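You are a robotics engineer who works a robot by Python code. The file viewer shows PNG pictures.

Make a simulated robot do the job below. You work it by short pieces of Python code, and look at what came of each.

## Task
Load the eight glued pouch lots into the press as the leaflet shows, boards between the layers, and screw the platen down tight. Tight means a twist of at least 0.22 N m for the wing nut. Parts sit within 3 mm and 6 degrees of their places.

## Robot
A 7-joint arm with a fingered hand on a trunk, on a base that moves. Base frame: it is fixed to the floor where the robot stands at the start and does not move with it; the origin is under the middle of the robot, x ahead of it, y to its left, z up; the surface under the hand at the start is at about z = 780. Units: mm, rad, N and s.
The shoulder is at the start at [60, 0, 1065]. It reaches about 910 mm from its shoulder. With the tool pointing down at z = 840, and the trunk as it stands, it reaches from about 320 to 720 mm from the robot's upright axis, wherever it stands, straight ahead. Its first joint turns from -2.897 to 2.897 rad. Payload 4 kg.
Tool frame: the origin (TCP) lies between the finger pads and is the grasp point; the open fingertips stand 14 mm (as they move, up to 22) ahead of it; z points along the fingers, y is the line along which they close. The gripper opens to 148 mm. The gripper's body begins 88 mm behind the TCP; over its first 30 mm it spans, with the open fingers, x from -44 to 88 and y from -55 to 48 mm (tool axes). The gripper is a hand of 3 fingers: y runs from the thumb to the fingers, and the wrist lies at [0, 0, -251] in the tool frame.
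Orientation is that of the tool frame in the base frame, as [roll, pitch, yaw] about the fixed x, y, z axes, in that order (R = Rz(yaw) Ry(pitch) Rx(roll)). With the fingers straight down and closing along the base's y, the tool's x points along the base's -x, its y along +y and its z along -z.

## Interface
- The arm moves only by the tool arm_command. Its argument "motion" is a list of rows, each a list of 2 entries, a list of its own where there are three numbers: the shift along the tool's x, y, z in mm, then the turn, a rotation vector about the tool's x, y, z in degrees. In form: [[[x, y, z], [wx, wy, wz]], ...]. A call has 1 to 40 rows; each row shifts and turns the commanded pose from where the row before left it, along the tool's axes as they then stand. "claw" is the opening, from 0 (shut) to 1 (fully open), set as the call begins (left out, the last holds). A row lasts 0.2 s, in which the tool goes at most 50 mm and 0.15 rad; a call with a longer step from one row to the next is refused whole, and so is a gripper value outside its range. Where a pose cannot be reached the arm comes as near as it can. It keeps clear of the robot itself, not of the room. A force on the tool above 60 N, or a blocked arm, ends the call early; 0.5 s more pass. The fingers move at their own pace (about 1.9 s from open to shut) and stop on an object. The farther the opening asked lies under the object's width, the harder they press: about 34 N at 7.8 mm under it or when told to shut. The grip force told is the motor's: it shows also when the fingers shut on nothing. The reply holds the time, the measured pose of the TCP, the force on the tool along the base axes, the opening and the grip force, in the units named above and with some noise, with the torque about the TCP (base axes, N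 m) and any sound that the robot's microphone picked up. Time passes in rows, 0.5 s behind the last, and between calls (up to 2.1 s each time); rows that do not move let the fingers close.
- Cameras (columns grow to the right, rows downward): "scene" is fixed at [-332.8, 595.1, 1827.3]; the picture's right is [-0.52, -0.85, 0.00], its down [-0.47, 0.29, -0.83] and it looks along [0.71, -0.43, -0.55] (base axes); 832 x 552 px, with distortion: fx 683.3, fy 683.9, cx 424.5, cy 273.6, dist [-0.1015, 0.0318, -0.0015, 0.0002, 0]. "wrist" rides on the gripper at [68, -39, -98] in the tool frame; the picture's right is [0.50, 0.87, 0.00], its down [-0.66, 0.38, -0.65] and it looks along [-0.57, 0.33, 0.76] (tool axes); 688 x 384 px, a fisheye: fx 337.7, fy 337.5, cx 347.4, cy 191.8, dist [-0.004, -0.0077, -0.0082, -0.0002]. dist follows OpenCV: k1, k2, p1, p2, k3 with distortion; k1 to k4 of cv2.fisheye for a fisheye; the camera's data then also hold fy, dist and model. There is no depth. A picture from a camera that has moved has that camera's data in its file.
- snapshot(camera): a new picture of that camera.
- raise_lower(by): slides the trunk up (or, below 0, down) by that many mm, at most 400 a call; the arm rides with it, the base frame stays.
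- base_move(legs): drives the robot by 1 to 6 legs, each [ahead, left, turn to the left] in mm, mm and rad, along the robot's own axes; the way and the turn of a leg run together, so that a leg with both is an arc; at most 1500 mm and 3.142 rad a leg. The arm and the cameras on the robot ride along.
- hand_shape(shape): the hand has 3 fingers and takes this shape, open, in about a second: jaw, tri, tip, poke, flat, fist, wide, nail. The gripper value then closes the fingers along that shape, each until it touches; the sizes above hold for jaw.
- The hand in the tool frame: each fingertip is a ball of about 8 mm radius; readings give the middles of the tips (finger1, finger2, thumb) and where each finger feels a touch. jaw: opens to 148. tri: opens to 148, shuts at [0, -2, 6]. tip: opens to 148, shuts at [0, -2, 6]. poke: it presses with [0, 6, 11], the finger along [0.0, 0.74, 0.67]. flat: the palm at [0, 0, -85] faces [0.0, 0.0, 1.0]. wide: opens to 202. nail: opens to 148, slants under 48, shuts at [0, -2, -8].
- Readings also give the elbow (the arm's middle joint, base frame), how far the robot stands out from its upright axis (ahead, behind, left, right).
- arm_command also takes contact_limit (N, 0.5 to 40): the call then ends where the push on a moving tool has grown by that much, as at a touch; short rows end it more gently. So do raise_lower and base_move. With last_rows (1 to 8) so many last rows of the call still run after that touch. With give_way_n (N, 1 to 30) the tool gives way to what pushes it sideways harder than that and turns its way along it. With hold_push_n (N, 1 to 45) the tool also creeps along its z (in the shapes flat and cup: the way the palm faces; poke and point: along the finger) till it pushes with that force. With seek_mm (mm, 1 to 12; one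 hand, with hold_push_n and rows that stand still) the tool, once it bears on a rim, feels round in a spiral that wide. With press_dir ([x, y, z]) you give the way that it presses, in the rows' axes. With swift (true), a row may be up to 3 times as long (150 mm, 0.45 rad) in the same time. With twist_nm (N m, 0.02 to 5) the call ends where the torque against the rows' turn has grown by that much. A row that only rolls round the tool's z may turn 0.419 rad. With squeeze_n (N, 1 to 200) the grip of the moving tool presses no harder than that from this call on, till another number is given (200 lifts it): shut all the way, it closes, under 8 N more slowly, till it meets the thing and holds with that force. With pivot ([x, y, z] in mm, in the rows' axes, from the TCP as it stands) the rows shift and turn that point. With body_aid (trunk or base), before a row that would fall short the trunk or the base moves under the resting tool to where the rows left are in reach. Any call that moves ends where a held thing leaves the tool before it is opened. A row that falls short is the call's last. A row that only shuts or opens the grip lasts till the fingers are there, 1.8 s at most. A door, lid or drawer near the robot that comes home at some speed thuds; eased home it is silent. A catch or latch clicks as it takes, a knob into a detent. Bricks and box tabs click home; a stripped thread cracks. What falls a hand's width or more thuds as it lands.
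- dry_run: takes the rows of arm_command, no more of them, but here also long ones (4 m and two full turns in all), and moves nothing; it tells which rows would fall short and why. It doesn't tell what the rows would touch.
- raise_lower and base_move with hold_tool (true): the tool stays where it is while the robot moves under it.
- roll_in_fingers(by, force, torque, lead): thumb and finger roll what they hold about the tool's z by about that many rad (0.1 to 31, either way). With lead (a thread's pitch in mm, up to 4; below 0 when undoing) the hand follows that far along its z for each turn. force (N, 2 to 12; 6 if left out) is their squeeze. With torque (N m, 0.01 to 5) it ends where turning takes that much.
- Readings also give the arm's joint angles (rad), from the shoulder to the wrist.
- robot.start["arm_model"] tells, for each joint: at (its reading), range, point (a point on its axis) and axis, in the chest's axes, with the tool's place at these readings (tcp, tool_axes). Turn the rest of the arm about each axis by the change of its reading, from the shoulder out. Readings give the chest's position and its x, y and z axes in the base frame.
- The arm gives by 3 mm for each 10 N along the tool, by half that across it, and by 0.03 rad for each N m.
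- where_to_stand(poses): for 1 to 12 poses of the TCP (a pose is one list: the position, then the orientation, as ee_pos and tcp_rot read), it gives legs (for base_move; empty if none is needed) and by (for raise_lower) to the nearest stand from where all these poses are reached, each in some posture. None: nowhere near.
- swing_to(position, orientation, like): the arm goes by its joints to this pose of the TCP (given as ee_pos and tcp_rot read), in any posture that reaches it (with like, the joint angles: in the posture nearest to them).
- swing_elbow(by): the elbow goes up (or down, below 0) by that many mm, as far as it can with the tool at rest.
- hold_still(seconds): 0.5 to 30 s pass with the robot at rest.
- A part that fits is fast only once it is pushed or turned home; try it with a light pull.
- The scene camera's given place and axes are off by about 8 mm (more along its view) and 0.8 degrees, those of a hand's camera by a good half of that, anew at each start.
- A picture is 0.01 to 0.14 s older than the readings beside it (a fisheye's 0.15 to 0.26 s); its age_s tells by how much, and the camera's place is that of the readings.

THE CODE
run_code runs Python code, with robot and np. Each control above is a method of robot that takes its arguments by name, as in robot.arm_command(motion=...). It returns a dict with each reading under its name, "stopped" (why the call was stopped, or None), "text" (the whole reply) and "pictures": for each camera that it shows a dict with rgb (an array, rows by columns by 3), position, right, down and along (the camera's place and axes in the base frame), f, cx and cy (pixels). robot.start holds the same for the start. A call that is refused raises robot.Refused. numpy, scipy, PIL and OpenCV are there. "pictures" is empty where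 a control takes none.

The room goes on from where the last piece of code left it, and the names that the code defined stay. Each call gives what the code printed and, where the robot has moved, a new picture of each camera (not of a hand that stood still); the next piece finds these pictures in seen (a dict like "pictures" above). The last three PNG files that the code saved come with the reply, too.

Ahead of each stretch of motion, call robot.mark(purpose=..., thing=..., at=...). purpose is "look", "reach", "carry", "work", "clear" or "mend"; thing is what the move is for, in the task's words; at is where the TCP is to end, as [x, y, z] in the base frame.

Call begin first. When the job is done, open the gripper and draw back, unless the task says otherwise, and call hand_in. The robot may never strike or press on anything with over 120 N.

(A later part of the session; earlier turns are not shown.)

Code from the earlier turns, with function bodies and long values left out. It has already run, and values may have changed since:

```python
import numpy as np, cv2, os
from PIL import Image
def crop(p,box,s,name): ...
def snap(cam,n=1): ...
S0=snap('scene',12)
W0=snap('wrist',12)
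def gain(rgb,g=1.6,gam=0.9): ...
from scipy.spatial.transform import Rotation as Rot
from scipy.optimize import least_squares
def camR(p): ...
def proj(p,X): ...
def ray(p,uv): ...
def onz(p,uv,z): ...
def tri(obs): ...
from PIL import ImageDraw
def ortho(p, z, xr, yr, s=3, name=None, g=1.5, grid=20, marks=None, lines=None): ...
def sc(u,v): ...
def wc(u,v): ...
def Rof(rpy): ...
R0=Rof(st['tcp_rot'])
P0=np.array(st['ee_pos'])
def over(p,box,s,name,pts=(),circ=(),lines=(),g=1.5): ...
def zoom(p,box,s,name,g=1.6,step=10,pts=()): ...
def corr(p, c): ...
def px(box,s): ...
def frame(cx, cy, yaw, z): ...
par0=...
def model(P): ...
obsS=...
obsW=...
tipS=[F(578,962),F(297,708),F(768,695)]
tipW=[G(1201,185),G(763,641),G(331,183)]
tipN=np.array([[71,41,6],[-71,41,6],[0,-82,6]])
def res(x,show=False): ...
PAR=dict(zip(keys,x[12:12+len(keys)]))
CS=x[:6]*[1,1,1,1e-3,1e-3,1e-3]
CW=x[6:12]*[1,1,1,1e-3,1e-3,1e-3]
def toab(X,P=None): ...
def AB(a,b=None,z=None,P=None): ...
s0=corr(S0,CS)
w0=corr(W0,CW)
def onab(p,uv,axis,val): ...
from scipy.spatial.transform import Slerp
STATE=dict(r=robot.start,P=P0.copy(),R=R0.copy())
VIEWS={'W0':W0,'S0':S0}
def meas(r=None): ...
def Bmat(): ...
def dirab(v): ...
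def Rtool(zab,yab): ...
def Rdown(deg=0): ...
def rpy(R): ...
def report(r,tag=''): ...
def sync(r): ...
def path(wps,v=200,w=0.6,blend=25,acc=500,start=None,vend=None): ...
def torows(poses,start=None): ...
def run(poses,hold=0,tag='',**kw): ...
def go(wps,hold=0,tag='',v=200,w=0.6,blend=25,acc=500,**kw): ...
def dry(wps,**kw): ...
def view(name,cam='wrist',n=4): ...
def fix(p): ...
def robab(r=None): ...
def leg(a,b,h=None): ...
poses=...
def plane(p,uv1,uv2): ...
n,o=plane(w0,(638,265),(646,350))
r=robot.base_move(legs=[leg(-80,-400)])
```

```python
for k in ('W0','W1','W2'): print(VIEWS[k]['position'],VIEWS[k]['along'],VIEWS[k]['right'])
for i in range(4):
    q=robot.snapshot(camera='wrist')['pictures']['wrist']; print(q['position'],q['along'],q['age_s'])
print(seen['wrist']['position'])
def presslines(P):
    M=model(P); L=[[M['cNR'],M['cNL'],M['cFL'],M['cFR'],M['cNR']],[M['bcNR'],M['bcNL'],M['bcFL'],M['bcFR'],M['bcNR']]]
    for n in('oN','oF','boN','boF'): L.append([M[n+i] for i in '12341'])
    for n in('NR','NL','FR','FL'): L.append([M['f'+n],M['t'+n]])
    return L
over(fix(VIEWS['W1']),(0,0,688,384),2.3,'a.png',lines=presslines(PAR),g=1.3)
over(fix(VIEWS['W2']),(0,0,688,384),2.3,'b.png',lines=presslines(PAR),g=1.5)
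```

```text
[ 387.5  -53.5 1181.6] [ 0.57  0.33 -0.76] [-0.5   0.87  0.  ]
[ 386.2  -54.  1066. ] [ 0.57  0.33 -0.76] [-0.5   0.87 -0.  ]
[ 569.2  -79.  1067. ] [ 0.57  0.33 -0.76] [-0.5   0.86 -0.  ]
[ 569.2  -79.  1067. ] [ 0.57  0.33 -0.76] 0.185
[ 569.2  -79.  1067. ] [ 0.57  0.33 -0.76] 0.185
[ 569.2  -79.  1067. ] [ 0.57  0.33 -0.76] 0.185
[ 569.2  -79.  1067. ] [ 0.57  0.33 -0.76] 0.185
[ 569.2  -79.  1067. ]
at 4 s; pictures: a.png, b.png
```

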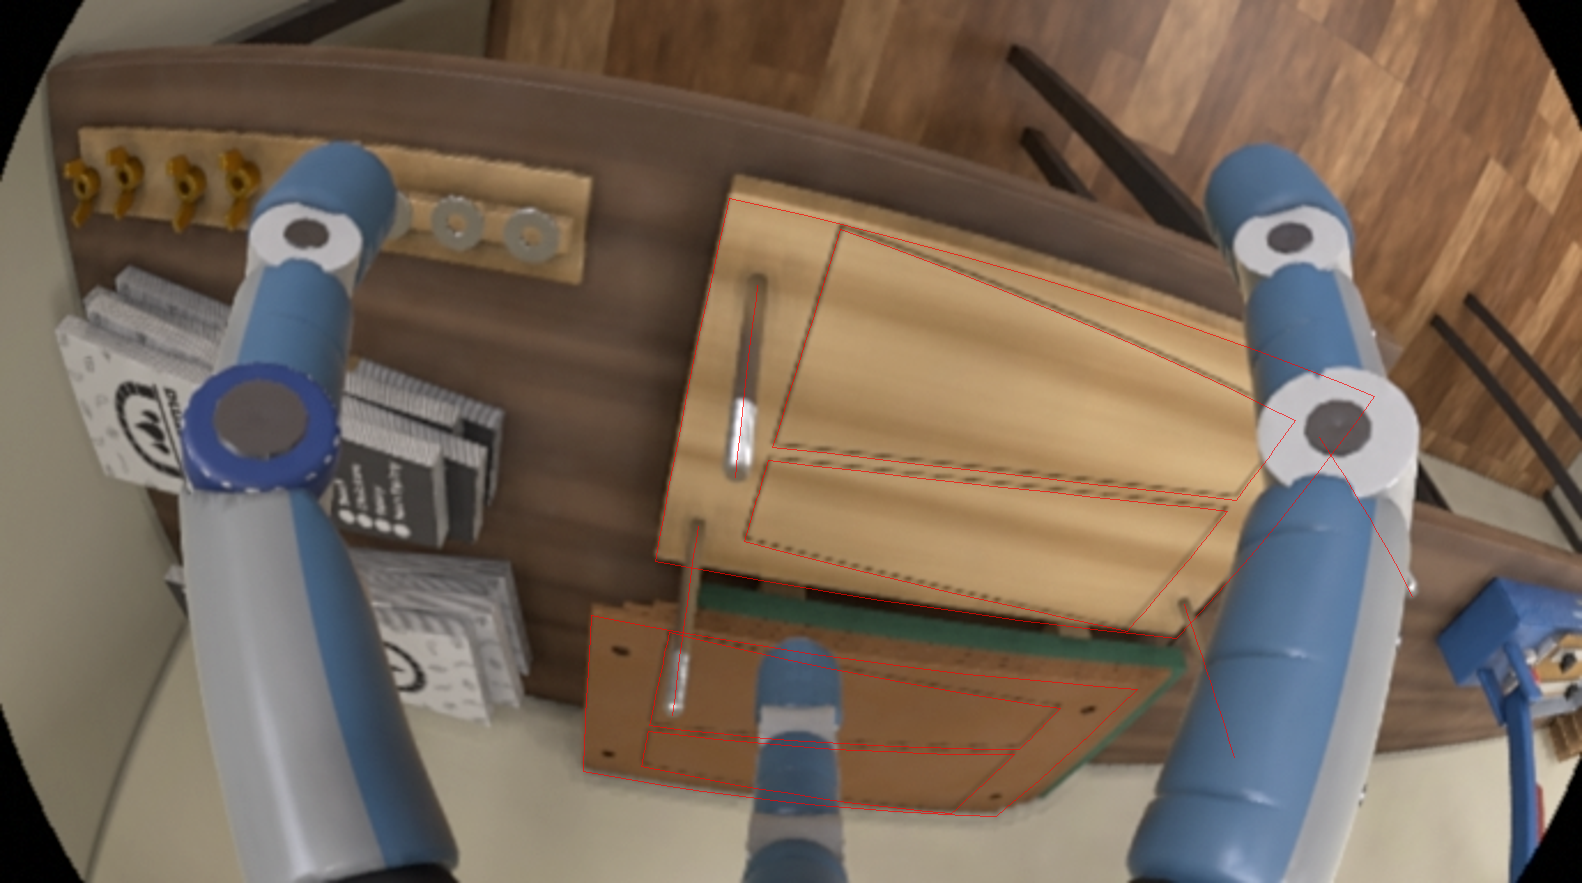

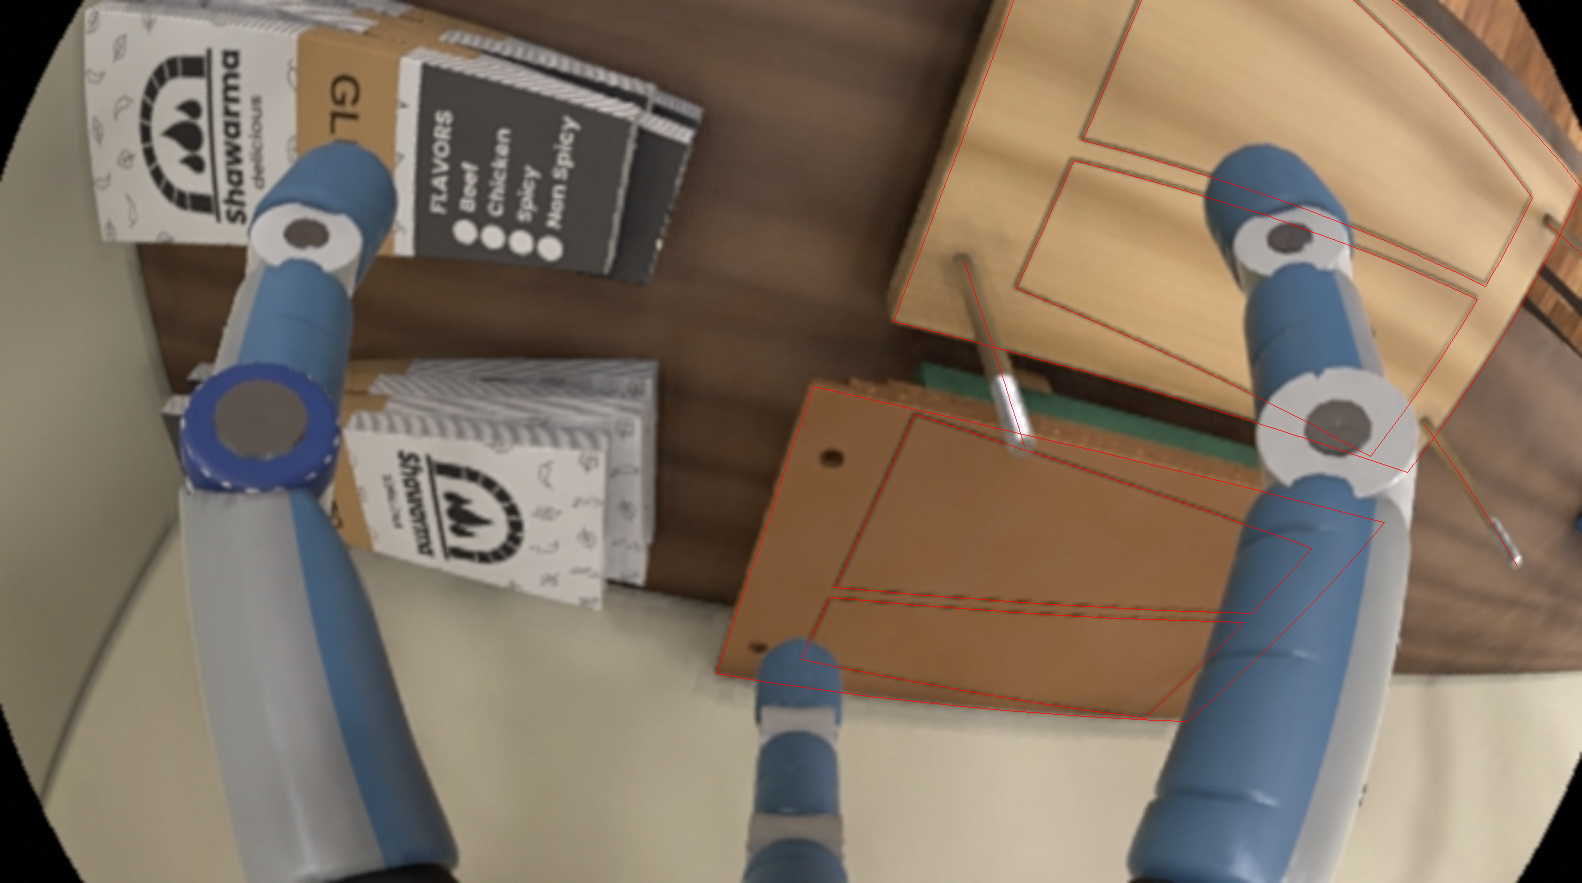

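```python
from scipy.ndimage import map_coordinates, gaussian_filter1d
def samp(img,uv):
    uv=np.asarray(uv,np.float32); sh=uv.shape[:-1]; q=uv.reshape(-1,sh[-1],2)
    return cv2.remap(img.astype(np.float32),q[...,0],q[...,1],cv2.INTER_CUBIC).reshape(*sh,3)
woody=lambda c:(c[...,0]>1.3*c[...,2])&(c[...,0]>45)
def measure_line(p,X0,X1,kind,rng=2.5,step=3,test=None,trim=0.04,thr=None):
    # returns t along the segment, measured pixel, normal
    n0=int(np.linalg.norm(np.diff(proj(p,np.linspace(X0,X1,20)),axis=0),axis=1).sum()/step)
    if n0<2: return None
    t=np.linspace(trim,1-trim,min(n0,80)); X=X0+t[:,None]*(X1-X0); uv=proj(p,X); T=proj(p,X+(X1-X0)*1e-3)-uv; T/=np.linalg.norm(T,axis=1,keepdims=True); N=np.c_[-T[:,1],T[:,0]]
    H,Wd=p['rgb'].shape[:2]; front=((X-p['position'])@camR(p)[2])/np.linalg.norm(X-p['position'],axis=1)>0.4
    ok=front&(uv[:,0]>5)&(uv[:,0]<Wd-6)&(uv[:,1]>5)&(uv[:,1]<H-6)
    if ok.sum()<2: return None
    t,uv,T,N=t[ok],uv[ok],T[ok],N[ok]
    s=np.arange(-rng-2,rng+2.01,0.25)
    pr=np.mean([samp(p['rgb'],uv[:,None]+s[None,:,None]*N[:,None]+k*T[:,None]) for k in np.linspace(-2.5,2.5,6)],0)
    if kind=='dark':
        g=pr.sum(-1); sc_=np.zeros_like(g); sc_[:,6:-6]=(0.5*(g[:,:-12]+g[:,12:])-g[:,6:-6])/(0.5*(g[:,:-12]+g[:,12:])+1); th=thr or 0.06
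    else:
        d=np.zeros_like(pr); d[:,2:-2]=pr[:,4:]-pr[:,:-4]; sc_=np.linalg.norm(d,axis=-1); th=thr or 14
    i=np.argmax(sc_[:,8:-8],1)+8; k=np.arange(len(i)); y0,y1,y2=sc_[k,i-1],sc_[k,i],sc_[k,i+1]
    off=s[i]+0.25*np.clip(0.5*(y0-y2)/(y0-2*y1+y2-1e-9),-1,1); good=(y1>th)&(i>8)&(i<len(s)-9)
    ca,cb=pr[k,i-7],pr[k,i+7]
    if test: good&=test(ca,cb)
    if good.sum()<2: return None
    return t[good],(uv+off[:,None]*N)[good],N[good]
both=lambda a,b: woody(a)&woody(b)
def outline_segs(pre): return [(pre+n+a,pre+n+b,'dark',both) for n in 'NF' for a,b in('12','23','34','41')]
def collect(p,M,segs,rng=2.0):
    out=[]
    for a,b,kind,test in segs:
        m=measure_line(p,M[a],M[b],kind,rng=rng,test=test)
        if m: out.append((a,b)+m)
    return out
def lres(p,M,ms):
    if not ms: return np.zeros(0)
    X=np.concatenate([M[a]+t[:,None]*(M[b]-M[a]) for a,b,t,uv,N in ms])
    return ((proj(p,X)-np.concatenate([m[3] for m in ms]))*np.concatenate([m[4] for m in ms])).sum(1)
def shift(p,d):
    # d: base-frame shift (mm) and turn (mrad) of the camera
    q=dict(p); q['position']=p['position']+np.array(d[:3]); q['right'],q['down'],q['along']=camR(p)@Rot.from_rotvec(np.array(d[3:6])*1e-3).as_matrix().T; return q
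BAV={'S0':dict(segs=outline_segs('o')+outline_segs('bo'),pts=obsS),'W0':dict(segs=outline_segs('o')+outline_segs('bo'),pts=obsW),
     'W1':dict(segs=outline_segs('o')+outline_segs('bo'),pts={}),'W2':dict(segs=outline_segs('o')+outline_segs('bo'),pts={})}
H=px((0,0),2.3)
BAV['W1']['pts']={'hNR':H(620,651),'hFR':H(608,753),'hNL':H(1088,709),'hFL':H(995,796),'tNR':H(737,470),'tFR':H(674,709),'fNR':H(758,281),'fFR':H(697,525),'fFL':H(1184,603),'cbNR':H(737,174),'cFR':H(656,559)}
BAV['W2']['pts']={'hNR':H(832,458),'hFR':H(758,648),'tFR':H(1022,445),'fFR':H(962,261),'fFL':H(1427,423),'tFL':H(1518,562),'fNL':H(1549,219),'cFR':H(895,322),'cbFR':H(887,302)}
DV={}
def cam(k): 
    p=fix(VIEWS[k]); return shift(p,DV[k]) if k in DV else p
keys=[k for k in par0 if k!='th']; PAR['th']=76
TIPOBS=[('S0',tipN@R0.T+P0,tipS,0.8)]
def BA(it=3,extra=None):
    global CS,CW,PAR
    names=list(BAV); wn=[k for k in names if VIEWS[k]['model']!='radial']; sc6=np.array([1,1,1,1e-3,1e-3,1e-3])
    for _ in range(it):
        M=model(PAR); ms={k:collect(cam(k),M,BAV[k]['segs']) for k in names}
        def f(x,show=False):
            cs,cw=x[:6]*sc6,x[6:12]*sc6; P=dict(PAR); P.update(zip(keys,x[12:12+len(keys)])); D=dict(zip(wn,x[12+len(keys):].reshape(-1,6))); M=model(P); r=[]
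            for k in names:
                p=shift(corr(VIEWS[k],cw),D[k]) if k in D else corr(VIEWS[k],cs)
                e=lres(p,M,ms[k]); r.append(e/0.5); o=BAV[k]['pts']; d=np.zeros(1)
                if o: d=(proj(p,np.array([M[j] for j in o]))-np.array(list(o.values()))).ravel(); r.append(d/0.5)
                if show: print(k,len(e),'lines',np.median(np.abs(e)).round(2) if len(e) else None,'pts',np.abs(d).mean().round(2),np.abs(d).max().round(2),D.get(k))
                if k in D: r.append(D[k]/[1,1,0.6,0.7,0.7,1.2])
            for k,T,uv,sg in TIPOBS: r.append((proj(corr(VIEWS[k],cs),T)-uv).ravel()/sg)
            r.append((proj(corr(W0,cw),tipN@RW0.T+PW0)-tipW).ravel()/2.5)
            r.append(x[:12]/[6,6,12,10,10,10,3,3,5,6,6,6])
            if extra: r.append(extra(P))
            return np.concatenate(r)
        x0=np.r_[CS/sc6,CW/sc6,[PAR[k] for k in keys],np.concatenate([DV.get(k,np.zeros(6)) for k in wn])]
        sol=least_squares(f,x0,loss='soft_l1',x_scale='jac'); x=sol.x
        CS,CW=x[:6]*sc6,x[6:12]*sc6; PAR.update(zip(keys,x[12:12+len(keys)])); DV.update(zip(wn,x[12+len(keys):].reshape(-1,6)))
    f(x,True); sd=np.sqrt(np.diag(np.linalg.pinv(sol.jac.T@sol.jac)))
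    print('CS',x[:6],sd[:6],'\nCW',x[6:12],sd[6:12]); print(' '.join(f"{k}={v:.{4 if 'yaw' in k else 1}f}({s:.1f})" for k,v,s in zip(keys,x[12:],sd[12:])))
# nominal mount: right = 30 deg from y, looking at the axis
RC=np.array([[0.5,0.866,0],[-0.6551,0.378,-0.6542],[-0.5665,0.327,0.7563]]); u_,s_,vt_=np.linalg.svd(RC); RC=u_@vt_; TC=np.array([67.7,-39.1,-98.0])
def toolof(p):
    R=camR(p).T@RC; return p['position']-R@TC,R
PW0,RW0=toolof(W0); print(PW0,P0)
BA()
```

```text
[ 455.14  -14.28 1083.6 ] [ 454.4  -14.8 1083.8]
S0 344 lines 0.04 pts 0.19 0.96 None
W0 456 lines 0.06 pts 0.26 1.06 [-0.7  -0.54 -0.19 -0.76 -0.2   0.37]
W1 465 lines 0.07 pts 0.31 0.83 [ 0.11 -0.39  1.45 -0.07 -0.41  0.76]
W2 461 lines 0.05 pts 0.47 1.8 [-0.02  0.52 -0.72  0.67  0.74 -2.59]
CS [-2.55  3.88 13.07 -4.69 -5.89  2.89] [3.95 2.2  6.69 1.48 3.21 2.4 ] 
CW [  1.77  -1.27   0.94   0.06 -11.01  -5.35] [0.74 0.64 0.97 0.95 2.73 2.96]
cx=548.4(1.2) cy=162.2(1.4) yaw=0.2713(0.0) z=804.5(1.9) Lh=163.9(0.9) Wh=103.2(0.6) sa=146.6(0.8) sb=69.7(0.4) sh=105.9(0.6) ol=122.2(0.7) o1=100.5(0.5) o2=9.0(0.1) o3=17.5(0.1) o4=74.3(0.4) bt=19.1(1.0) bx=771.9(2.1) by=195.2(2.0) byaw=0.2705(0.0) bz=833.1(1.8) bL=163.6(1.0) bW=102.8(0.9)
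at 4 s; pictures: none, as the robot has not moved
```

```python
def oab(p,z,ar,br,s=3,name=None,g=1.5,grid=20,marks=None,lines=None,raw=False):
    # picture: up = +b, left = +a
    bs=br[1]-(np.arange(int((br[1]-br[0])*s))+0.5)/s; as_=ar[1]-(np.arange(int((ar[1]-ar[0])*s))+0.5)/s
    Aa,Bb=np.meshgrid(as_,bs); uv=proj(p,AB(Aa,Bb,z)).astype(np.float32)
    im=cv2.remap(p['rgb'],uv[...,0],uv[...,1],cv2.INTER_CUBIC)
    if raw: return im
    I=Image.fromarray(gain(im,g)); D=ImageDraw.Draw(I,'RGBA'); f=lambda m:((ar[1]-m[0])*s-0.5,(br[1]-m[1])*s-0.5)
    if grid:
        for b in np.arange(np.ceil(br[0]/grid)*grid,br[1],grid):
            v=f((0,b))[1]; D.line([0,v,8,v],fill=(0,255,255,255)); D.text((10,v-5),str(int(b)),fill=(255,255,0,255))
        for a in np.arange(np.ceil(ar[0]/grid)*grid,ar[1],grid):
            u=f((a,0))[0]; D.line([u,0,u,8],fill=(0,255,255,255)); D.text((u-10,9),str(int(a)),fill=(255,255,0,255))
    for m in (marks if marks is not None else []):
        u,v=f(m); D.line([u-5,v,u+5,v],fill=(255,0,0,255)); D.line([u,v-5,u,v+5],fill=(255,0,0,255))
    for L in (lines or []): D.line([f(m) for m in L],fill=(255,0,0,190))
    if name: I.save(name)
    return I
def stackims(ims,name,horiz=False):
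    if horiz:
        I=Image.new('RGB',(sum(i.width for i in ims),max(i.height for i in ims))); x_=0
        for i in ims: I.paste(i,(x_,0)); x_+=i.width
    else:
        I=Image.new('RGB',(max(i.width for i in ims),sum(i.height for i in ims))); y_=0
        for i in ims: I.paste(i,(0,y_)); y_+=i.height
    I.save(name)
S2=view('S2','scene',8)
stackims([oab(cam('W2'),833,(-545,-235),(-15,130),4.5),oab(cam('S2'),833,(-545,-235),(-15,130),4.5)],'a.png')
```

```text
at 4 s; pictures: a.png
```

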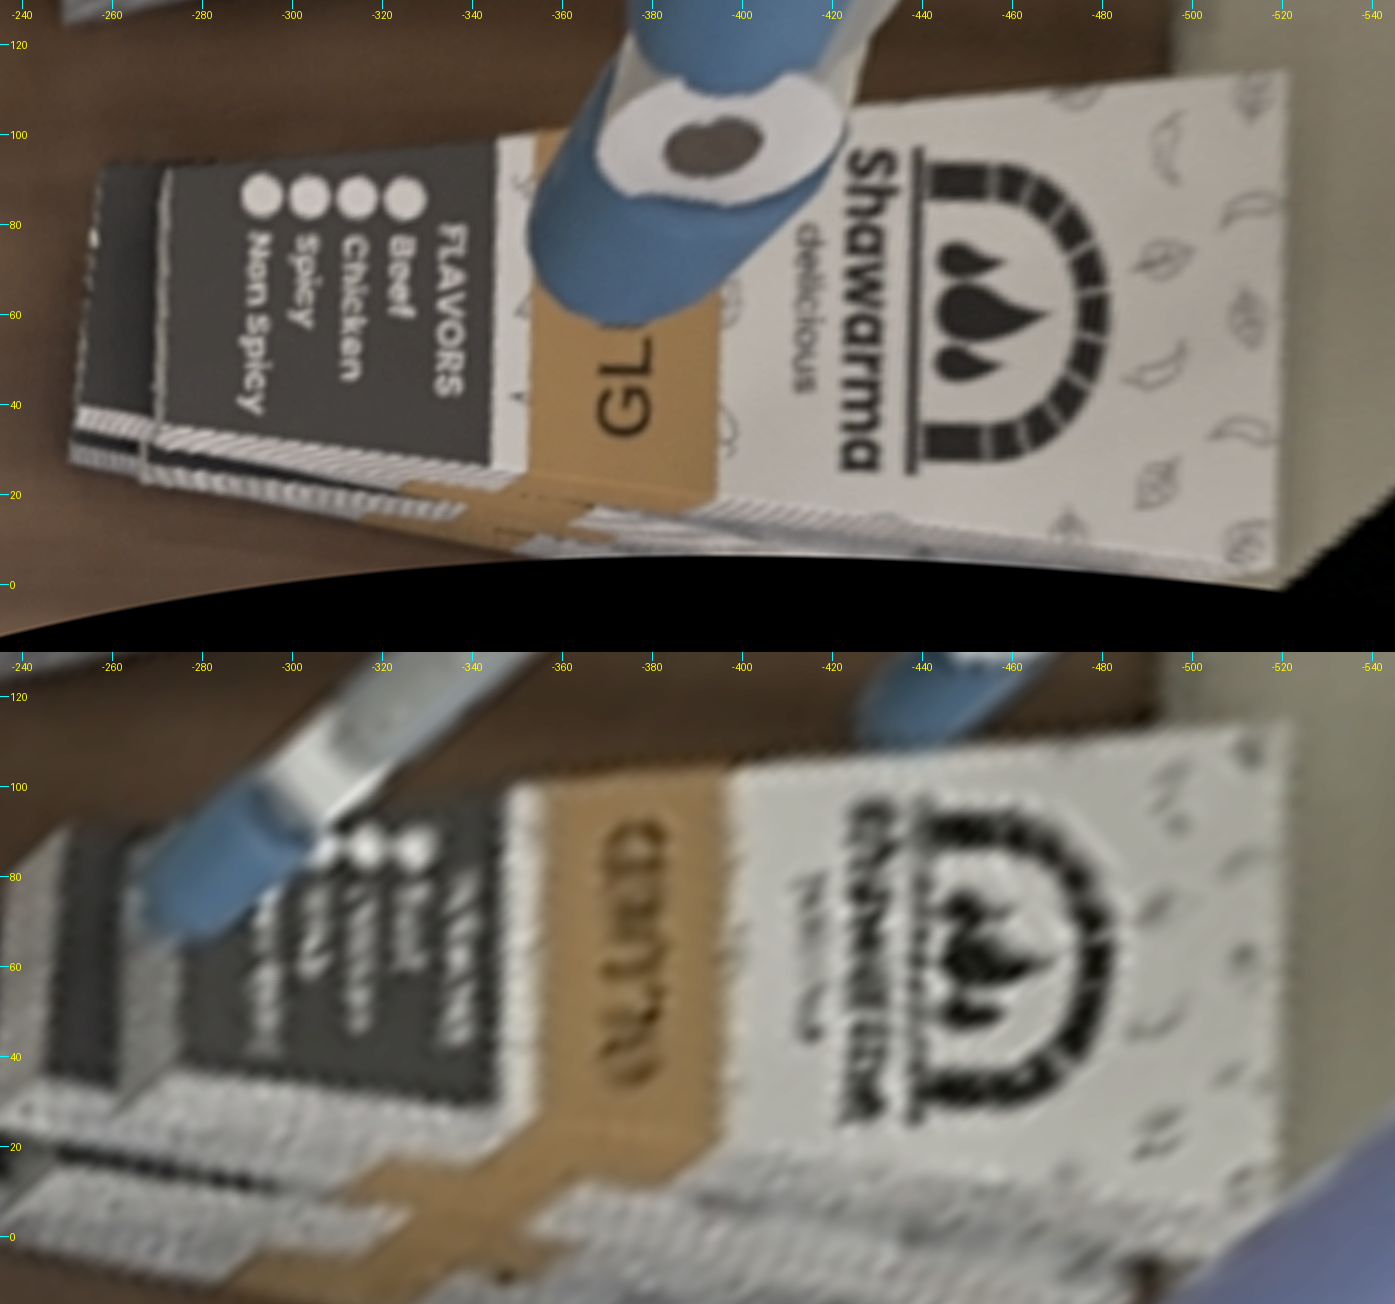

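```python
robot.mark(purpose='reach',thing='first pouch lot (near stack)',at=AB(-402,78,837).tolist())
STATE['P'],STATE['R']=toolof(shift(VIEWS['W2'],DV['W2'])); STATE['P']=0.5*(STATE['P']+meas()[0]); STATE['R']=meas()[1]
go([(AB(-330,45,935),Rdown(30)),(AB(-402,70,895),Rdown(5))],v=220,w=0.7,blend=60)
view('W3'); print(STATE['r']['joint angles'],toab(STATE['r']['elbow']),toab(toolof(VIEWS['W3'])[0]))
oab(cam('W3'),835,(-545,-235),(-15,300),4.5,'a.png')
```

```text
t 6.5 stop None | abz [-403.14   70.56  895.5 ] err [ 0.85 -0.94  0.5 ] [-0.04 -0.05  0.26] | F [0.0, 0.2, 0.4] T [0.02, 0.01, 0.02] | w 148.0 0.1
    ["joints allow a turn about the tool's z of: [4.363, -2.443]"]
[0.243, 0.525, -0.18, 1.403, 0.094, 1.22, -0.791] [-202.02 -175.54 1223.2 ] [-403.67   69.97  896.03]
at 6 s; pictures: scene, wrist, a.png
```

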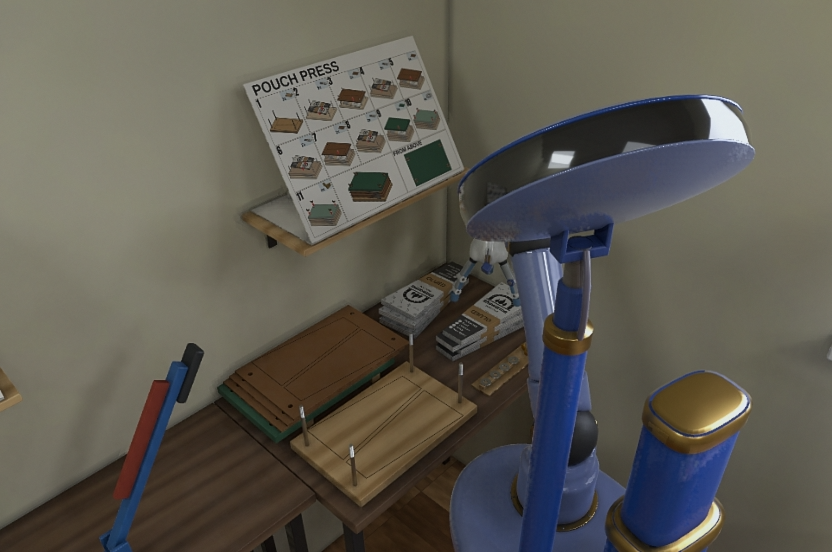

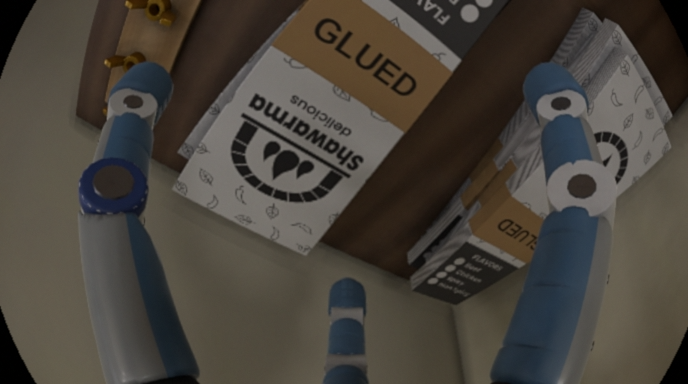

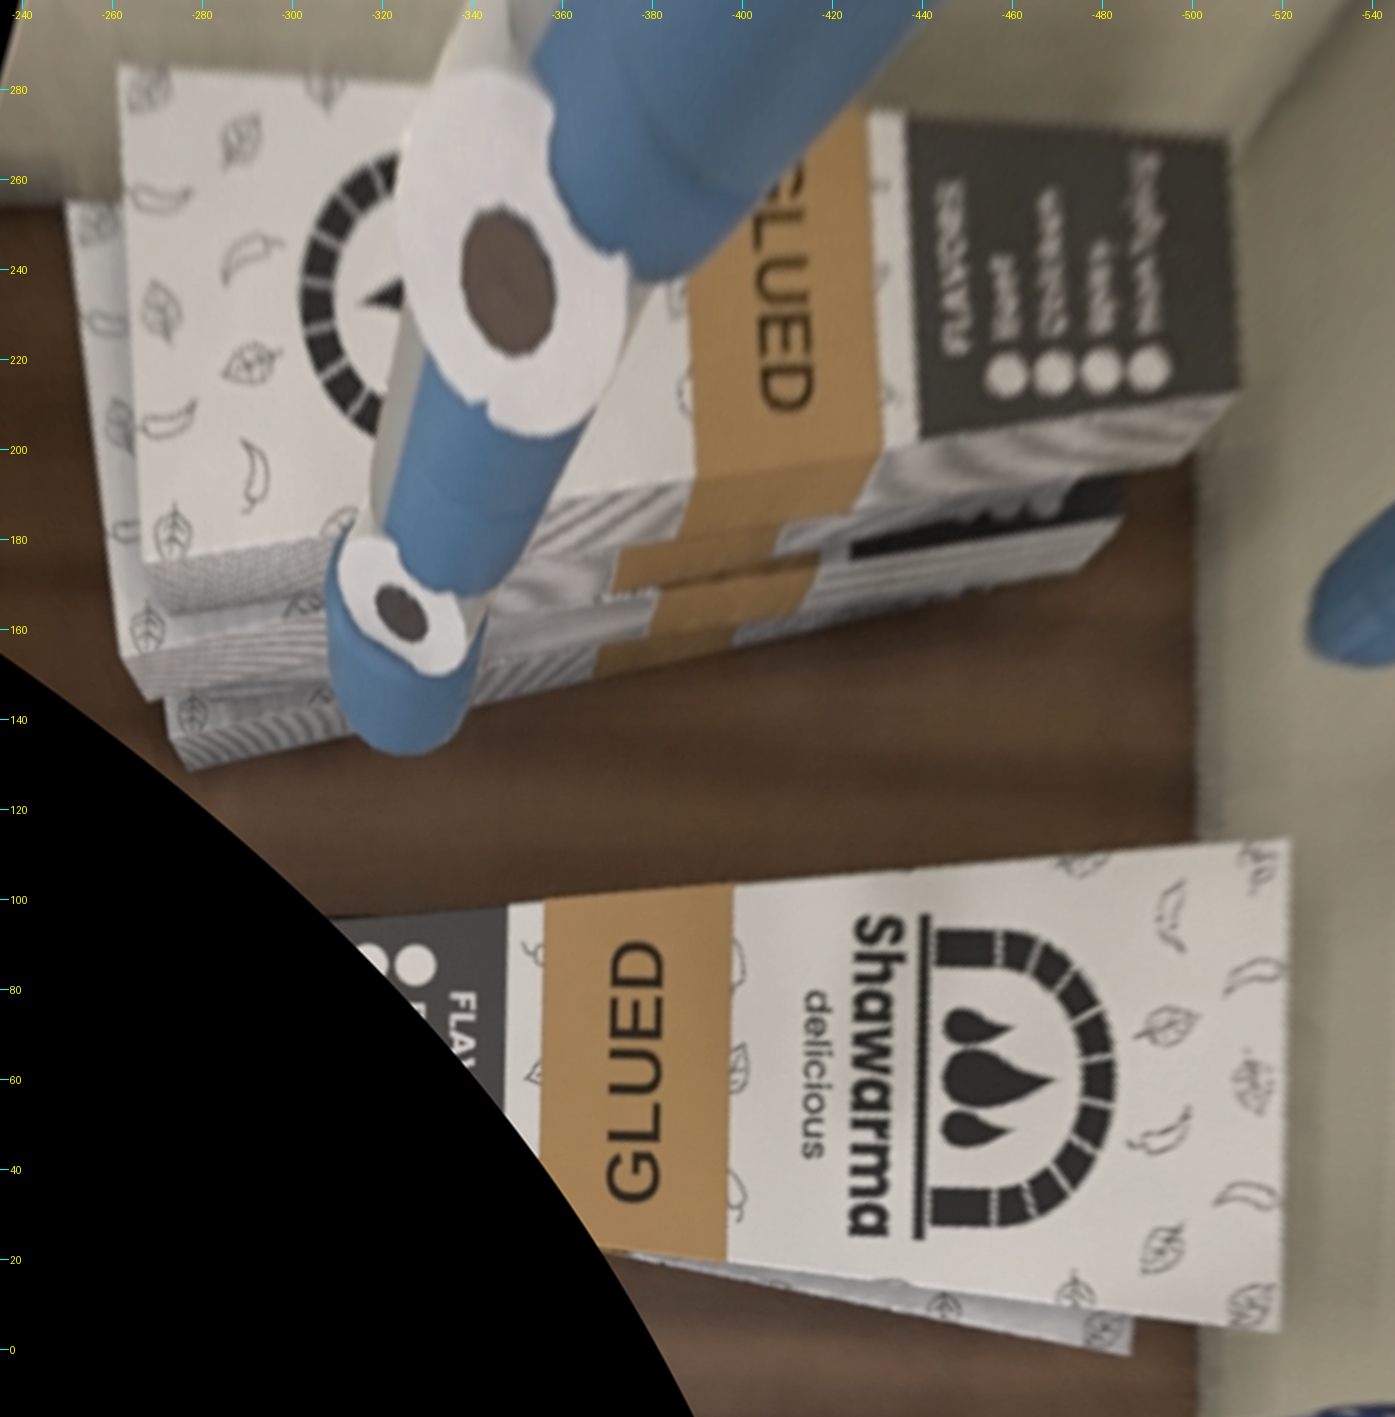

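```python
def gray(im): return cv2.cvtColor(im.astype(np.float32),cv2.COLOR_RGB2GRAY)
def patchmatch(ref,oth,a,b,z,h=11,s=3,m=5,blur=(1.2,1.2)):
    T=cv2.GaussianBlur(gray(oab(ref,z,(a-h,a+h),(b-h,b+h),s,raw=True)),(0,0),blur[0])
    I=cv2.GaussianBlur(gray(oab(oth,z,(a-h-m,a+h+m),(b-h-m,b+h+m),s,raw=True)),(0,0),blur[1])
    c=cv2.matchTemplate(I,T,cv2.TM_CCOEFF_NORMED); j,i=np.unravel_index(np.argmax(c),c.shape)
    if not(0<i<c.shape[1]-1 and 0<j<c.shape[0]-1): return None
    di=0.5*(c[j,i-1]-c[j,i+1])/(c[j,i-1]-2*c[j,i]+c[j,i+1]); dj=0.5*(c[j-1,i]-c[j+1,i])/(c[j-1,i]-2*c[j,i]+c[j+1,i])
    return a-((i+di)/s-m),b-((j+dj)/s-m),c[j,i]
GROUPS={}
def addgroup(name,ref,others,pts,z,cmin=0.8):
    G_=[]
    for a,b in pts:
        o={ref:proj(cam(ref),AB(a,b,z))}
        for k in others:
            m=patchmatch(cam(ref),cam(k),a,b,z,blur=(3,1.2) if k[0]=='S' else (1.5,1.2))
            if m and m[2]>cmin: o[k]=proj(cam(k),AB(m[0],m[1],z))
        if len(o)>1: G_.append((AB(a,b,z)[:2],o))
        print((a,b),list(o),end='; ')
    GROUPS[name]=dict(z=z,pts=G_)
addgroup('lotN','W3',['W2','S2','S0','W0','W1'],[(-450,35),(-450,60),(-450,84),(-472,45),(-472,75),(-430,38),(-430,60),(-498,40),(-498,75),(-376,42),(-376,80),(-500,95),(-500,24)],835)
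addgroup('lotN2','W2',['S2','S0','W0','W1'],[(-298,78),(-320,80),(-298,55),(-325,55),(-338,45)],835)
GROUPS['lotN']['pts']+=GROUPS.pop('lotN2')['pts']
addgroup('lotF','W3',['W2','S2','S0','W0','W1'],[(-470,225),(-485,225),(-460,250),(-408,215),(-298,235),(-305,212),(-283,205),(-283,260)],835)
BAV['S2']=dict(segs=outline_segs('o')+outline_segs('bo'),pts={}); BAV['W3']=dict(segs=[],pts={})
def BA(it=2,extra=None,show=True):
    global CS,CW,PAR
    names=list(BAV); wn=[k for k in names if VIEWS[k]['model']!='radial']; sc6=np.array([1,1,1,1e-3,1e-3,1e-3]); gn=list(GROUPS); nk=len(keys); ng=len(gn)
    for _ in range(it):
        M=model(PAR); ms={k:collect(cam(k),M,BAV[k]['segs']) for k in names}
        GO={g:{k:([i for i,(X,o) in enumerate(GROUPS[g]['pts']) if k in o],np.array([o[k] for X,o in GROUPS[g]['pts'] if k in o])) for k in names if any(k in o for X,o in GROUPS[g]['pts'])} for g in gn}
        def f(x,show=False):
            cs,cw=x[:6]*sc6,x[6:12]*sc6; P=dict(PAR); P.update(zip(keys,x[12:12+nk])); Z=x[12+nk:12+nk+ng]; D=dict(zip(wn,x[12+nk+ng:].reshape(-1,6))); M=model(P); r=[]; cams={}
            for k in names:
                p=cams[k]=shift(corr(VIEWS[k],cw),D[k]) if k in D else corr(VIEWS[k],cs)
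                e=lres(p,M,ms[k]); r.append(e/0.4); o=BAV[k]['pts']; d=np.zeros(1)
                if o: d=(proj(p,np.array([M[j] for j in o]))-np.array(list(o.values()))).ravel(); r.append(d/0.6)
                if show: print(k,len(e),'lines',np.median(np.abs(e)).round(2) if len(e) else None,'pts',np.abs(d).mean().round(2),np.abs(d).max().round(2),D.get(k))
                if k in D: r.append(D[k]/[1,1,0.7,0.7,0.7,1.5]/1.0)
            for g,z in zip(gn,Z):
                n=len(GROUPS[g]['pts']); Sx=np.zeros((n,2)); Sw=np.zeros(n); Q={}
                for k,(idx,uv) in GO[g].items():
                    Xk=onz(cams[k],uv,z); w=(cams[k]['f']/np.linalg.norm(Xk-cams[k]['position'],axis=1))**2; Sx[idx]+=Xk[:,:2]*w[:,None]; Sw[idx]+=w
                X=np.c_[Sx/Sw[:,None],np.full(n,z)]
                for k,(idx,uv) in GO[g].items():
                    d=(proj(cams[k],X[idx])-uv).ravel(); r.append(d/0.2)
                    if show: print('  ',g,k,len(idx),np.median(np.abs(d)).round(2),end='')
            for k,T,uv,sg in TIPOBS: r.append((proj(cams[k],T)-uv).ravel()/sg)
            r.append((proj(corr(W0,cw),tipN@RW0.T+PW0)-tipW).ravel()/2.5)
            r.append(x[:12]/[6,6,12,10,10,10,3,3,5,6,6,6])
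            if extra: r.append(extra(P))
            return np.concatenate(r)
        x0=np.r_[CS/sc6,CW/sc6,[PAR[k] for k in keys],[GROUPS[g]['z'] for g in gn],np.concatenate([DV.get(k,np.zeros(6)) for k in wn])]
        sol=least_squares(f,x0,loss='soft_l1',f_scale=2.0,x_scale='jac'); x=sol.x
        CS,CW=x[:6]*sc6,x[6:12]*sc6; PAR.update(zip(keys,x[12:12+nk])); DV.update(zip(wn,x[12+nk+ng:].reshape(-1,6)))
        for g,z in zip(gn,x[12+nk:]): GROUPS[g]['z']=z
    f(x,show); sd=np.sqrt(np.diag(np.linalg.pinv(sol.jac.T@sol.jac)))
    print('\nCS',x[:6],sd[:6],'\nCW',x[6:12],sd[6:12]); print(' '.join(f"{k}={v:.{4 if 'yaw' in k else 1}f}({s:.1f})" for k,v,s in zip(keys+gn,x[12:],sd[12:])))
BA()
```

```text
(-450, 35) ['W3', 'W2', 'S2', 'S0', 'W1']; (-450, 60) ['W3', 'W2', 'S2', 'W1']; (-450, 84) ['W3', 'W2', 'S2', 'W1']; (-472, 45) ['W3', 'W2', 'S2', 'S0', 'W0', 'W1']; (-472, 75) ['W3', 'W2', 'S2', 'W1']; (-430, 38) ['W3', 'W2', 'S2']; (-430, 60) ['W3', 'W2', 'S2']; (-498, 40) ['W3', 'W2', 'S2', 'W0', 'W1']; (-498, 75) ['W3', 'W2', 'S2', 'S0', 'W0', 'W1']; (-376, 42) ['W3', 'W2', 'S2', 'S0']; (-376, 80) ['W3', 'S2', 'S0']; (-500, 95) ['W3', 'W2', 'S2']; (-500, 24) ['W3', 'W2', 'S2', 'W0', 'W1']; (-298, 78) ['W2', 'S0', 'W0', 'W1']; (-320, 80) ['W2', 'S2', 'S0', 'W0', 'W1']; (-298, 55) ['W2', 'S2', 'S0', 'W0', 'W1']; (-325, 55) ['W2', 'S2', 'S0', 'W0']; (-338, 45) ['W2', 'S2', 'S0', 'W0']; (-470, 225) ['W3']; (-485, 225) ['W3']; (-460, 250) ['W3', 'S0']; (-408, 215) ['W3', 'S0']; (-298, 235) ['W3', 'W2', 'S2', 'S0', 'W0', 'W1']; (-305, 212) ['W3', 'W2', 'S2', 'S0', 'W0', 'W1']; (-283, 205) ['W3', 'W2', 'S2', 'S0', 'W0']; (-283, 260) ['W3', 'W2', 'S2', 'S0', 'W0', 'W1']; S0 345 lines 0.04 pts 0.21 1.08 None
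W0 458 lines 0.07 pts 0.27 0.98 [-0.68 -0.52  0.04 -0.98 -0.34  0.47]
W1 464 lines 0.06 pts 0.35 0.87 [ 0.23 -0.51  1.51 -0.14 -0.25  0.68]
W2 461 lines 0.04 pts 0.48 1.44 [ 0.77 -0.31 -0.84  1.49  1.11 -1.65]
S2 348 lines 0.04 pts 0.0 0.0 None
W3 0 lines None pts 0.0 0.0 [-0.69  1.48 -0.54 -0.42  0.13 -0.17]
   lotN S0 10 0.03   lotN W0 9 0.06   lotN W1 11 0.05   lotN W2 17 0.05   lotN S2 17 0.05   lotN W3 13 0.05   lotF S0 6 0.04   lotF W0 4 0.07   lotF W1 3 0.05   lotF W2 4 0.06   lotF S2 4 0.03   lotF W3 6 0.05
CS [-2.37  5.79 12.39 -3.03 -5.57  4.03] [2.99 1.44 4.41 0.9  2.31 1.64] 
CW [  1.74  -1.57   0.33  -0.13 -13.38  -4.12] [0.59 0.57 0.88 0.7  1.93 2.18]
cx=549.1(1.0) cy=161.5(1.1) yaw=0.2692(0.0) z=804.1(1.2) Lh=164.1(0.6) Wh=103.5(0.5) sa=146.8(0.5) sb=69.9(0.3) sh=106.0(0.5) ol=122.4(0.4) o1=100.7(0.3) o2=9.1(0.1) o3=17.6(0.1) o4=74.5(0.3) bt=18.4(1.0) bx=773.1(1.4) by=194.2(1.4) byaw=0.2690(0.0) bz=832.9(1.2) bL=163.9(0.8) bW=103.0(0.8) lotN=835.9(1.1) lotF=835.8(1.2)
at 6 s; pictures: none, as the robot has not moved
```

```python
LOT=dict(L=245.,w1=109.6,w2=57.)
def lotpts(q,z,Lt=None):
    # q: a,b of the middle, angle (rad, from +a toward +b) of the way to the narrow end
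    Lt=Lt or LOT; c,s=np.cos(q[2]),np.sin(q[2]); f=lambda l,w:AB(q[0]+c*l-s*w,q[1]+s*l+c*w,z)
    return {'W-':f(-Lt['L']/2,-Lt['w1']/2),'W+':f(-Lt['L']/2,Lt['w1']/2),'N+':f(Lt['L']/2,Lt['w2']/2),'N-':f(Lt['L']/2,-Lt['w2']/2)}
def lotline(q,Lt=None):
    M=lotpts(q,0,Lt); return [toab(M[k])[:2] for k in('W-','W+','N+','N-','W-')]
zl=GROUPS['lotN']['z']
stackims([oab(cam('W2'),zl,(-535,-255),(-8,125),5,lines=[lotline((-396,62,0.022))]),oab(cam('W3'),zl,(-535,-255),(-8,125),5,lines=[lotline((-396,62,0.022))])],'a.png')
```

```text
at 6 s; pictures: a.png
```

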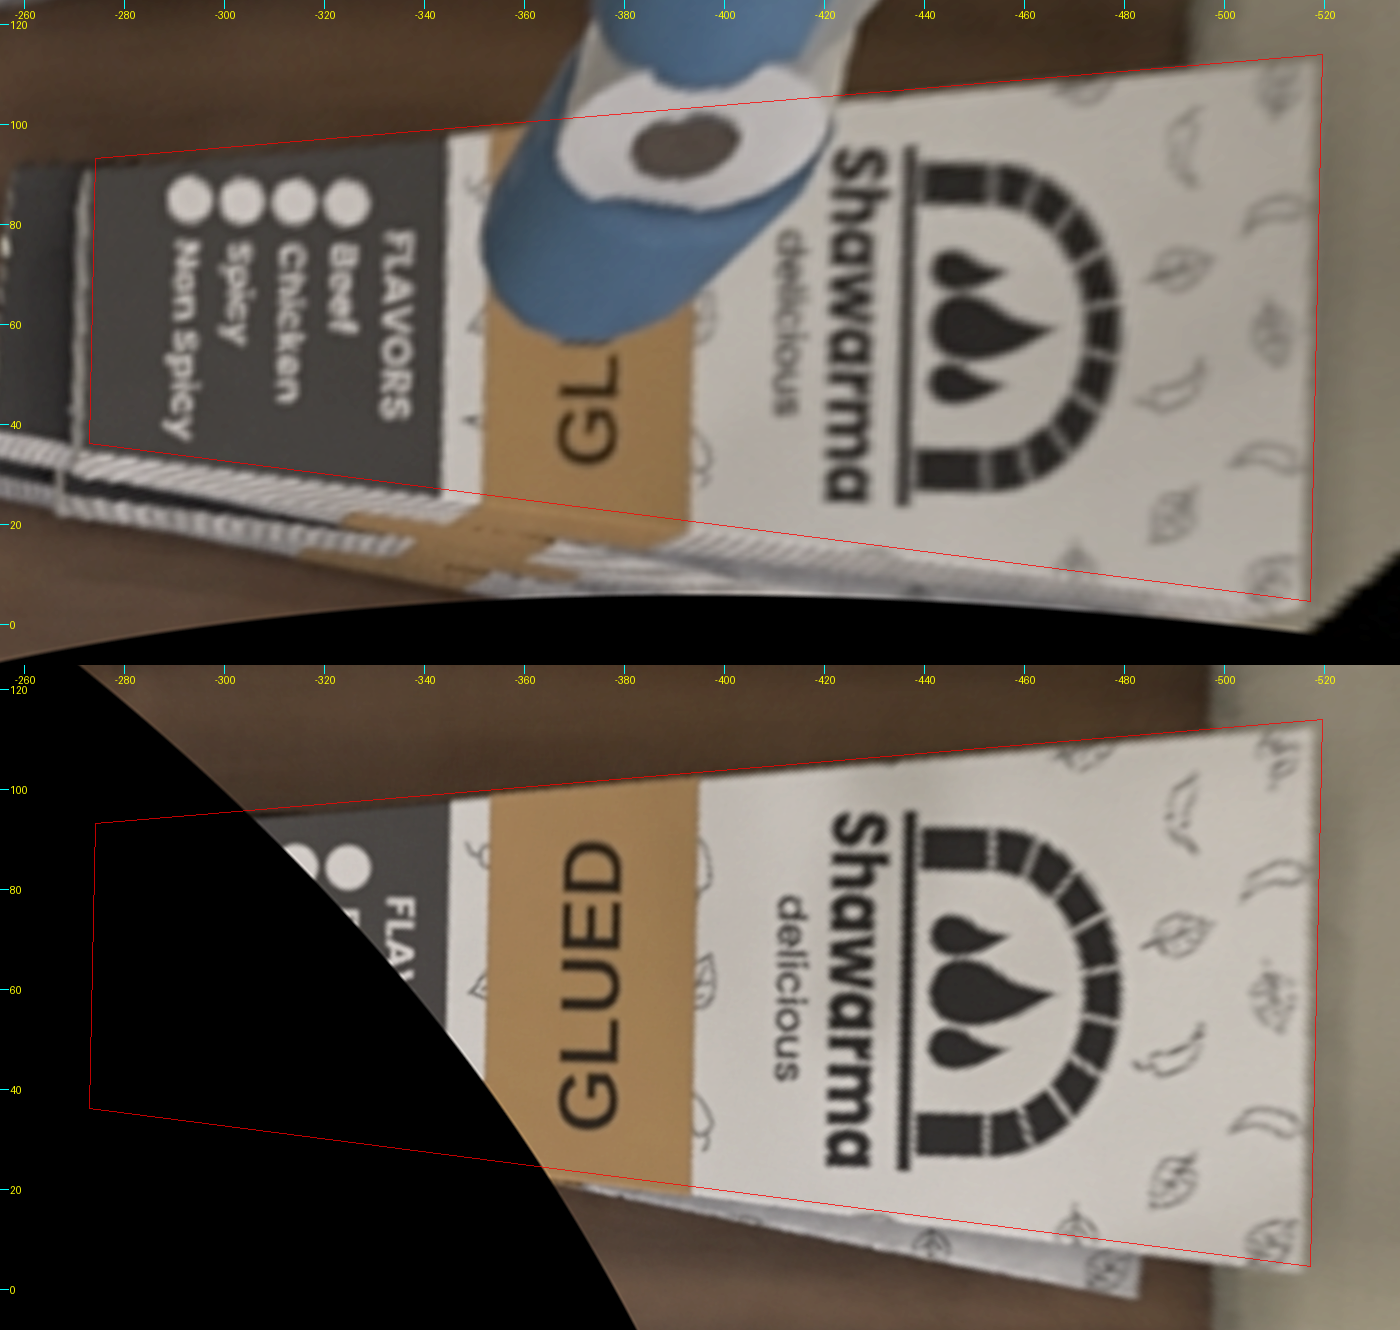

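```python
q0=(-396,62,0.022); M=lotpts(q0,zl)
segs=[('W-','W+','edge',None),('W+','N+','edge',None),('N-','W-','edge',None)]
m3=collect(cam('W3'),M,segs,rng=4.5); m2=collect(cam('W2'),M,[('N+','N-','edge',None)],rng=2.5)
def f(x):
    M=lotpts(x[:3],zl,dict(L=245,w1=x[3],w2=x[4])); return np.r_[lres(cam('W3'),M,m3),(x[3]-x[4]-52.9)*5]
sol=least_squares(f,[*q0,109.6,57],loss='cauchy',f_scale=0.3); print(sol.x,sol.x[2],np.median(np.abs(sol.fun)),[(m[0],m[1],len(m[2])) for m in m3])
QN=sol.x[:3].copy()
for a,b,t,uv,N in m2: print(toab(onz(cam('W2'),uv,zl))[::3,:2])
TS=3.0
def lotgrid(s=TS,m=0):
    l=-125-m+(np.arange(int((250+2*m)*s))+0.5)/s; w=-58-m+(np.arange(int((116+2*m)*s))+0.5)/s; return np.meshgrid(l,w)
def lotX(q,z,l,w):
    c,s=np.cos(q[2]),np.sin(q[2]); return AB(q[0]+c*l-s*w,q[1]+s*l+c*w,z+0*l)
def lotview(p,q,z,m=0,fn=None):
    l,w=lotgrid(m=m); uv=proj(p,fn(l,w) if fn else lotX(q,z,l,w)).astype(np.float32)
    return cv2.remap(p['rgb'],uv[...,0],uv[...,1],cv2.INTER_CUBIC),uv
i3,uv3=lotview(cam('W3'),QN,zl); i2,_=lotview(cam('W2'),QN,zl); l,w=lotgrid()
g3=gray(i3); g2=gray(i2); k=g3[(l>-110)&(l<-60)&(abs(w)<35)].mean()/g2[(l>-110)&(l<-60)&(abs(w)<35)].mean()
TEMPL=np.where((uv3[...,1]>3)&(l<50),g3,g2*k).astype(np.float32)
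Image.fromarray(gain(TEMPL,2)).resize((1500,696)).save('a.png')
PATCH=[(l_,w_) for l_ in np.arange(-110,112,14) for w_ in np.arange(-42,43,14) if abs(w_)+11<41.6-l_*0.108]
def lotmatches(p,q,z,m=5,cmin=0.8,fn=None,h=10):
    I,uv=lotview(p,q,z,m,fn); I=cv2.GaussianBlur(gray(I),(0,0),1.0)
    c=uv[uv.shape[0]//2]; res_=np.linalg.norm(c[-1]-c[0])/len(c)   # px per template px
    T=cv2.GaussianBlur(TEMPL,(0,0),max(1.0,0.55/res_)); out=[]; hs=int(h*TS); ms=int(m*TS); H_,W_=p['rgb'].shape[:2]
    for l_,w_ in PATCH:
        i=int(round((l_+125)*TS)); j=int(round((w_+58)*TS)); t=T[j-hs:j+hs,i-hs:i+hs]
        if t.std()<4: continue
        U=uv[j+ms-hs:j+ms+hs,i+ms-hs:i+ms+hs]
        if U[...,0].min()<0 or U[...,1].min()<0 or U[...,0].max()>W_-1 or U[...,1].max()>H_-1: continue
        cc=cv2.matchTemplate(I[j-hs:j+hs+2*ms,i-hs:i+hs+2*ms],t,cv2.TM_CCOEFF_NORMED); jj,ii=np.unravel_index(np.argmax(cc),cc.shape)
        if cc[jj,ii]<cmin or not(0<ii<2*ms and 0<jj<2*ms): continue
        di=0.5*(cc[jj,ii-1]-cc[jj,ii+1])/(cc[jj,ii-1]-2*cc[jj,ii]+cc[jj,ii+1]); dj=0.5*(cc[jj-1,ii]-cc[jj+1,ii])/(cc[jj-1,ii]-2*cc[jj,ii]+cc[jj+1,ii])
        l2=np.array(l_+(ii+di)/TS-m); w2=np.array(w_+(jj+dj)/TS-m)
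        out.append((l_,w_,*proj(p,fn(l2,w2) if fn else lotX(q,z,l2,w2))))
    return np.array(out)
def findlot(p,q,z,freez=False,m0=8,say=True):
    q=np.array(q,float)
    for m in(m0,4,2):
        mm=lotmatches(p,q,z,m)
        if len(mm)<3: print('few matches',len(mm)); return None
        f=lambda x:(proj(p,lotX(x,x[3] if freez else z,mm[:,0],mm[:,1]))-mm[:,2:]).ravel()
        sol=least_squares(f,np.r_[q,z] if freez else q,loss='cauchy',f_scale=1.0 if m==m0 else 0.3,x_scale='jac'); q=sol.x[:3]; z=sol.x[3] if freez else z
    if say: print('lot a,b',q[:2],'deg',round(np.degrees(q[2]),2),'z',round(z,2),'n',len(mm),'res',np.median(np.abs(sol.fun)).round(2))
    return np.r_[q,z]
for k in('W3','W2','S2'):
    findlot(cam(k),QN,zl); findlot(cam(k),QN,zl,True); QF=findlot(cam(k),(-386,236,np.pi-0.05),zl)
```

```text
[-394.21   60.6     0.02  109.73   56.83] 0.02152832372430586 0.08883488276657214 [('W-', 'W+', 49), ('W+', 'N+', 62), ('N-', 'W-', 43)]
[[-273.3    90.87]
 [-272.63   83.37]
 [-272.41   75.89]
 [-272.4    68.41]
 [-272.22   60.93]
 [-271.92   53.45]
 [-271.74   45.97]
 [-271.51   38.49]]
lot a,b [-394.21   60.59] deg 1.23 z 835.87 n 55 res 0.0
lot a,b [-394.22   60.59] deg 1.23 z 835.87 n 55 res 0.0
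lot a,b [-384.17  233.72] deg 177.31 z 835.87 n 43 res 0.1
lot a,b [-394.17   60.57] deg 1.24 z 835.87 n 59 res 0.05
lot a,b [-394.12   60.54] deg 1.24 z 835.95 n 59 res 0.07
lot a,b [-384.33  233.74] deg 177.37 z 835.87 n 46 res 0.05
lot a,b [-394.16   60.54] deg 1.15 z 835.87 n 63 res 0.08
lot a,b [-393.59   60.12] deg 1.12 z 836.4 n 64 res 0.08
lot a,b [-384.25  234.08] deg 177.1 z 835.87 n 35 res 0.1
at 6 s; pictures: a.png
```

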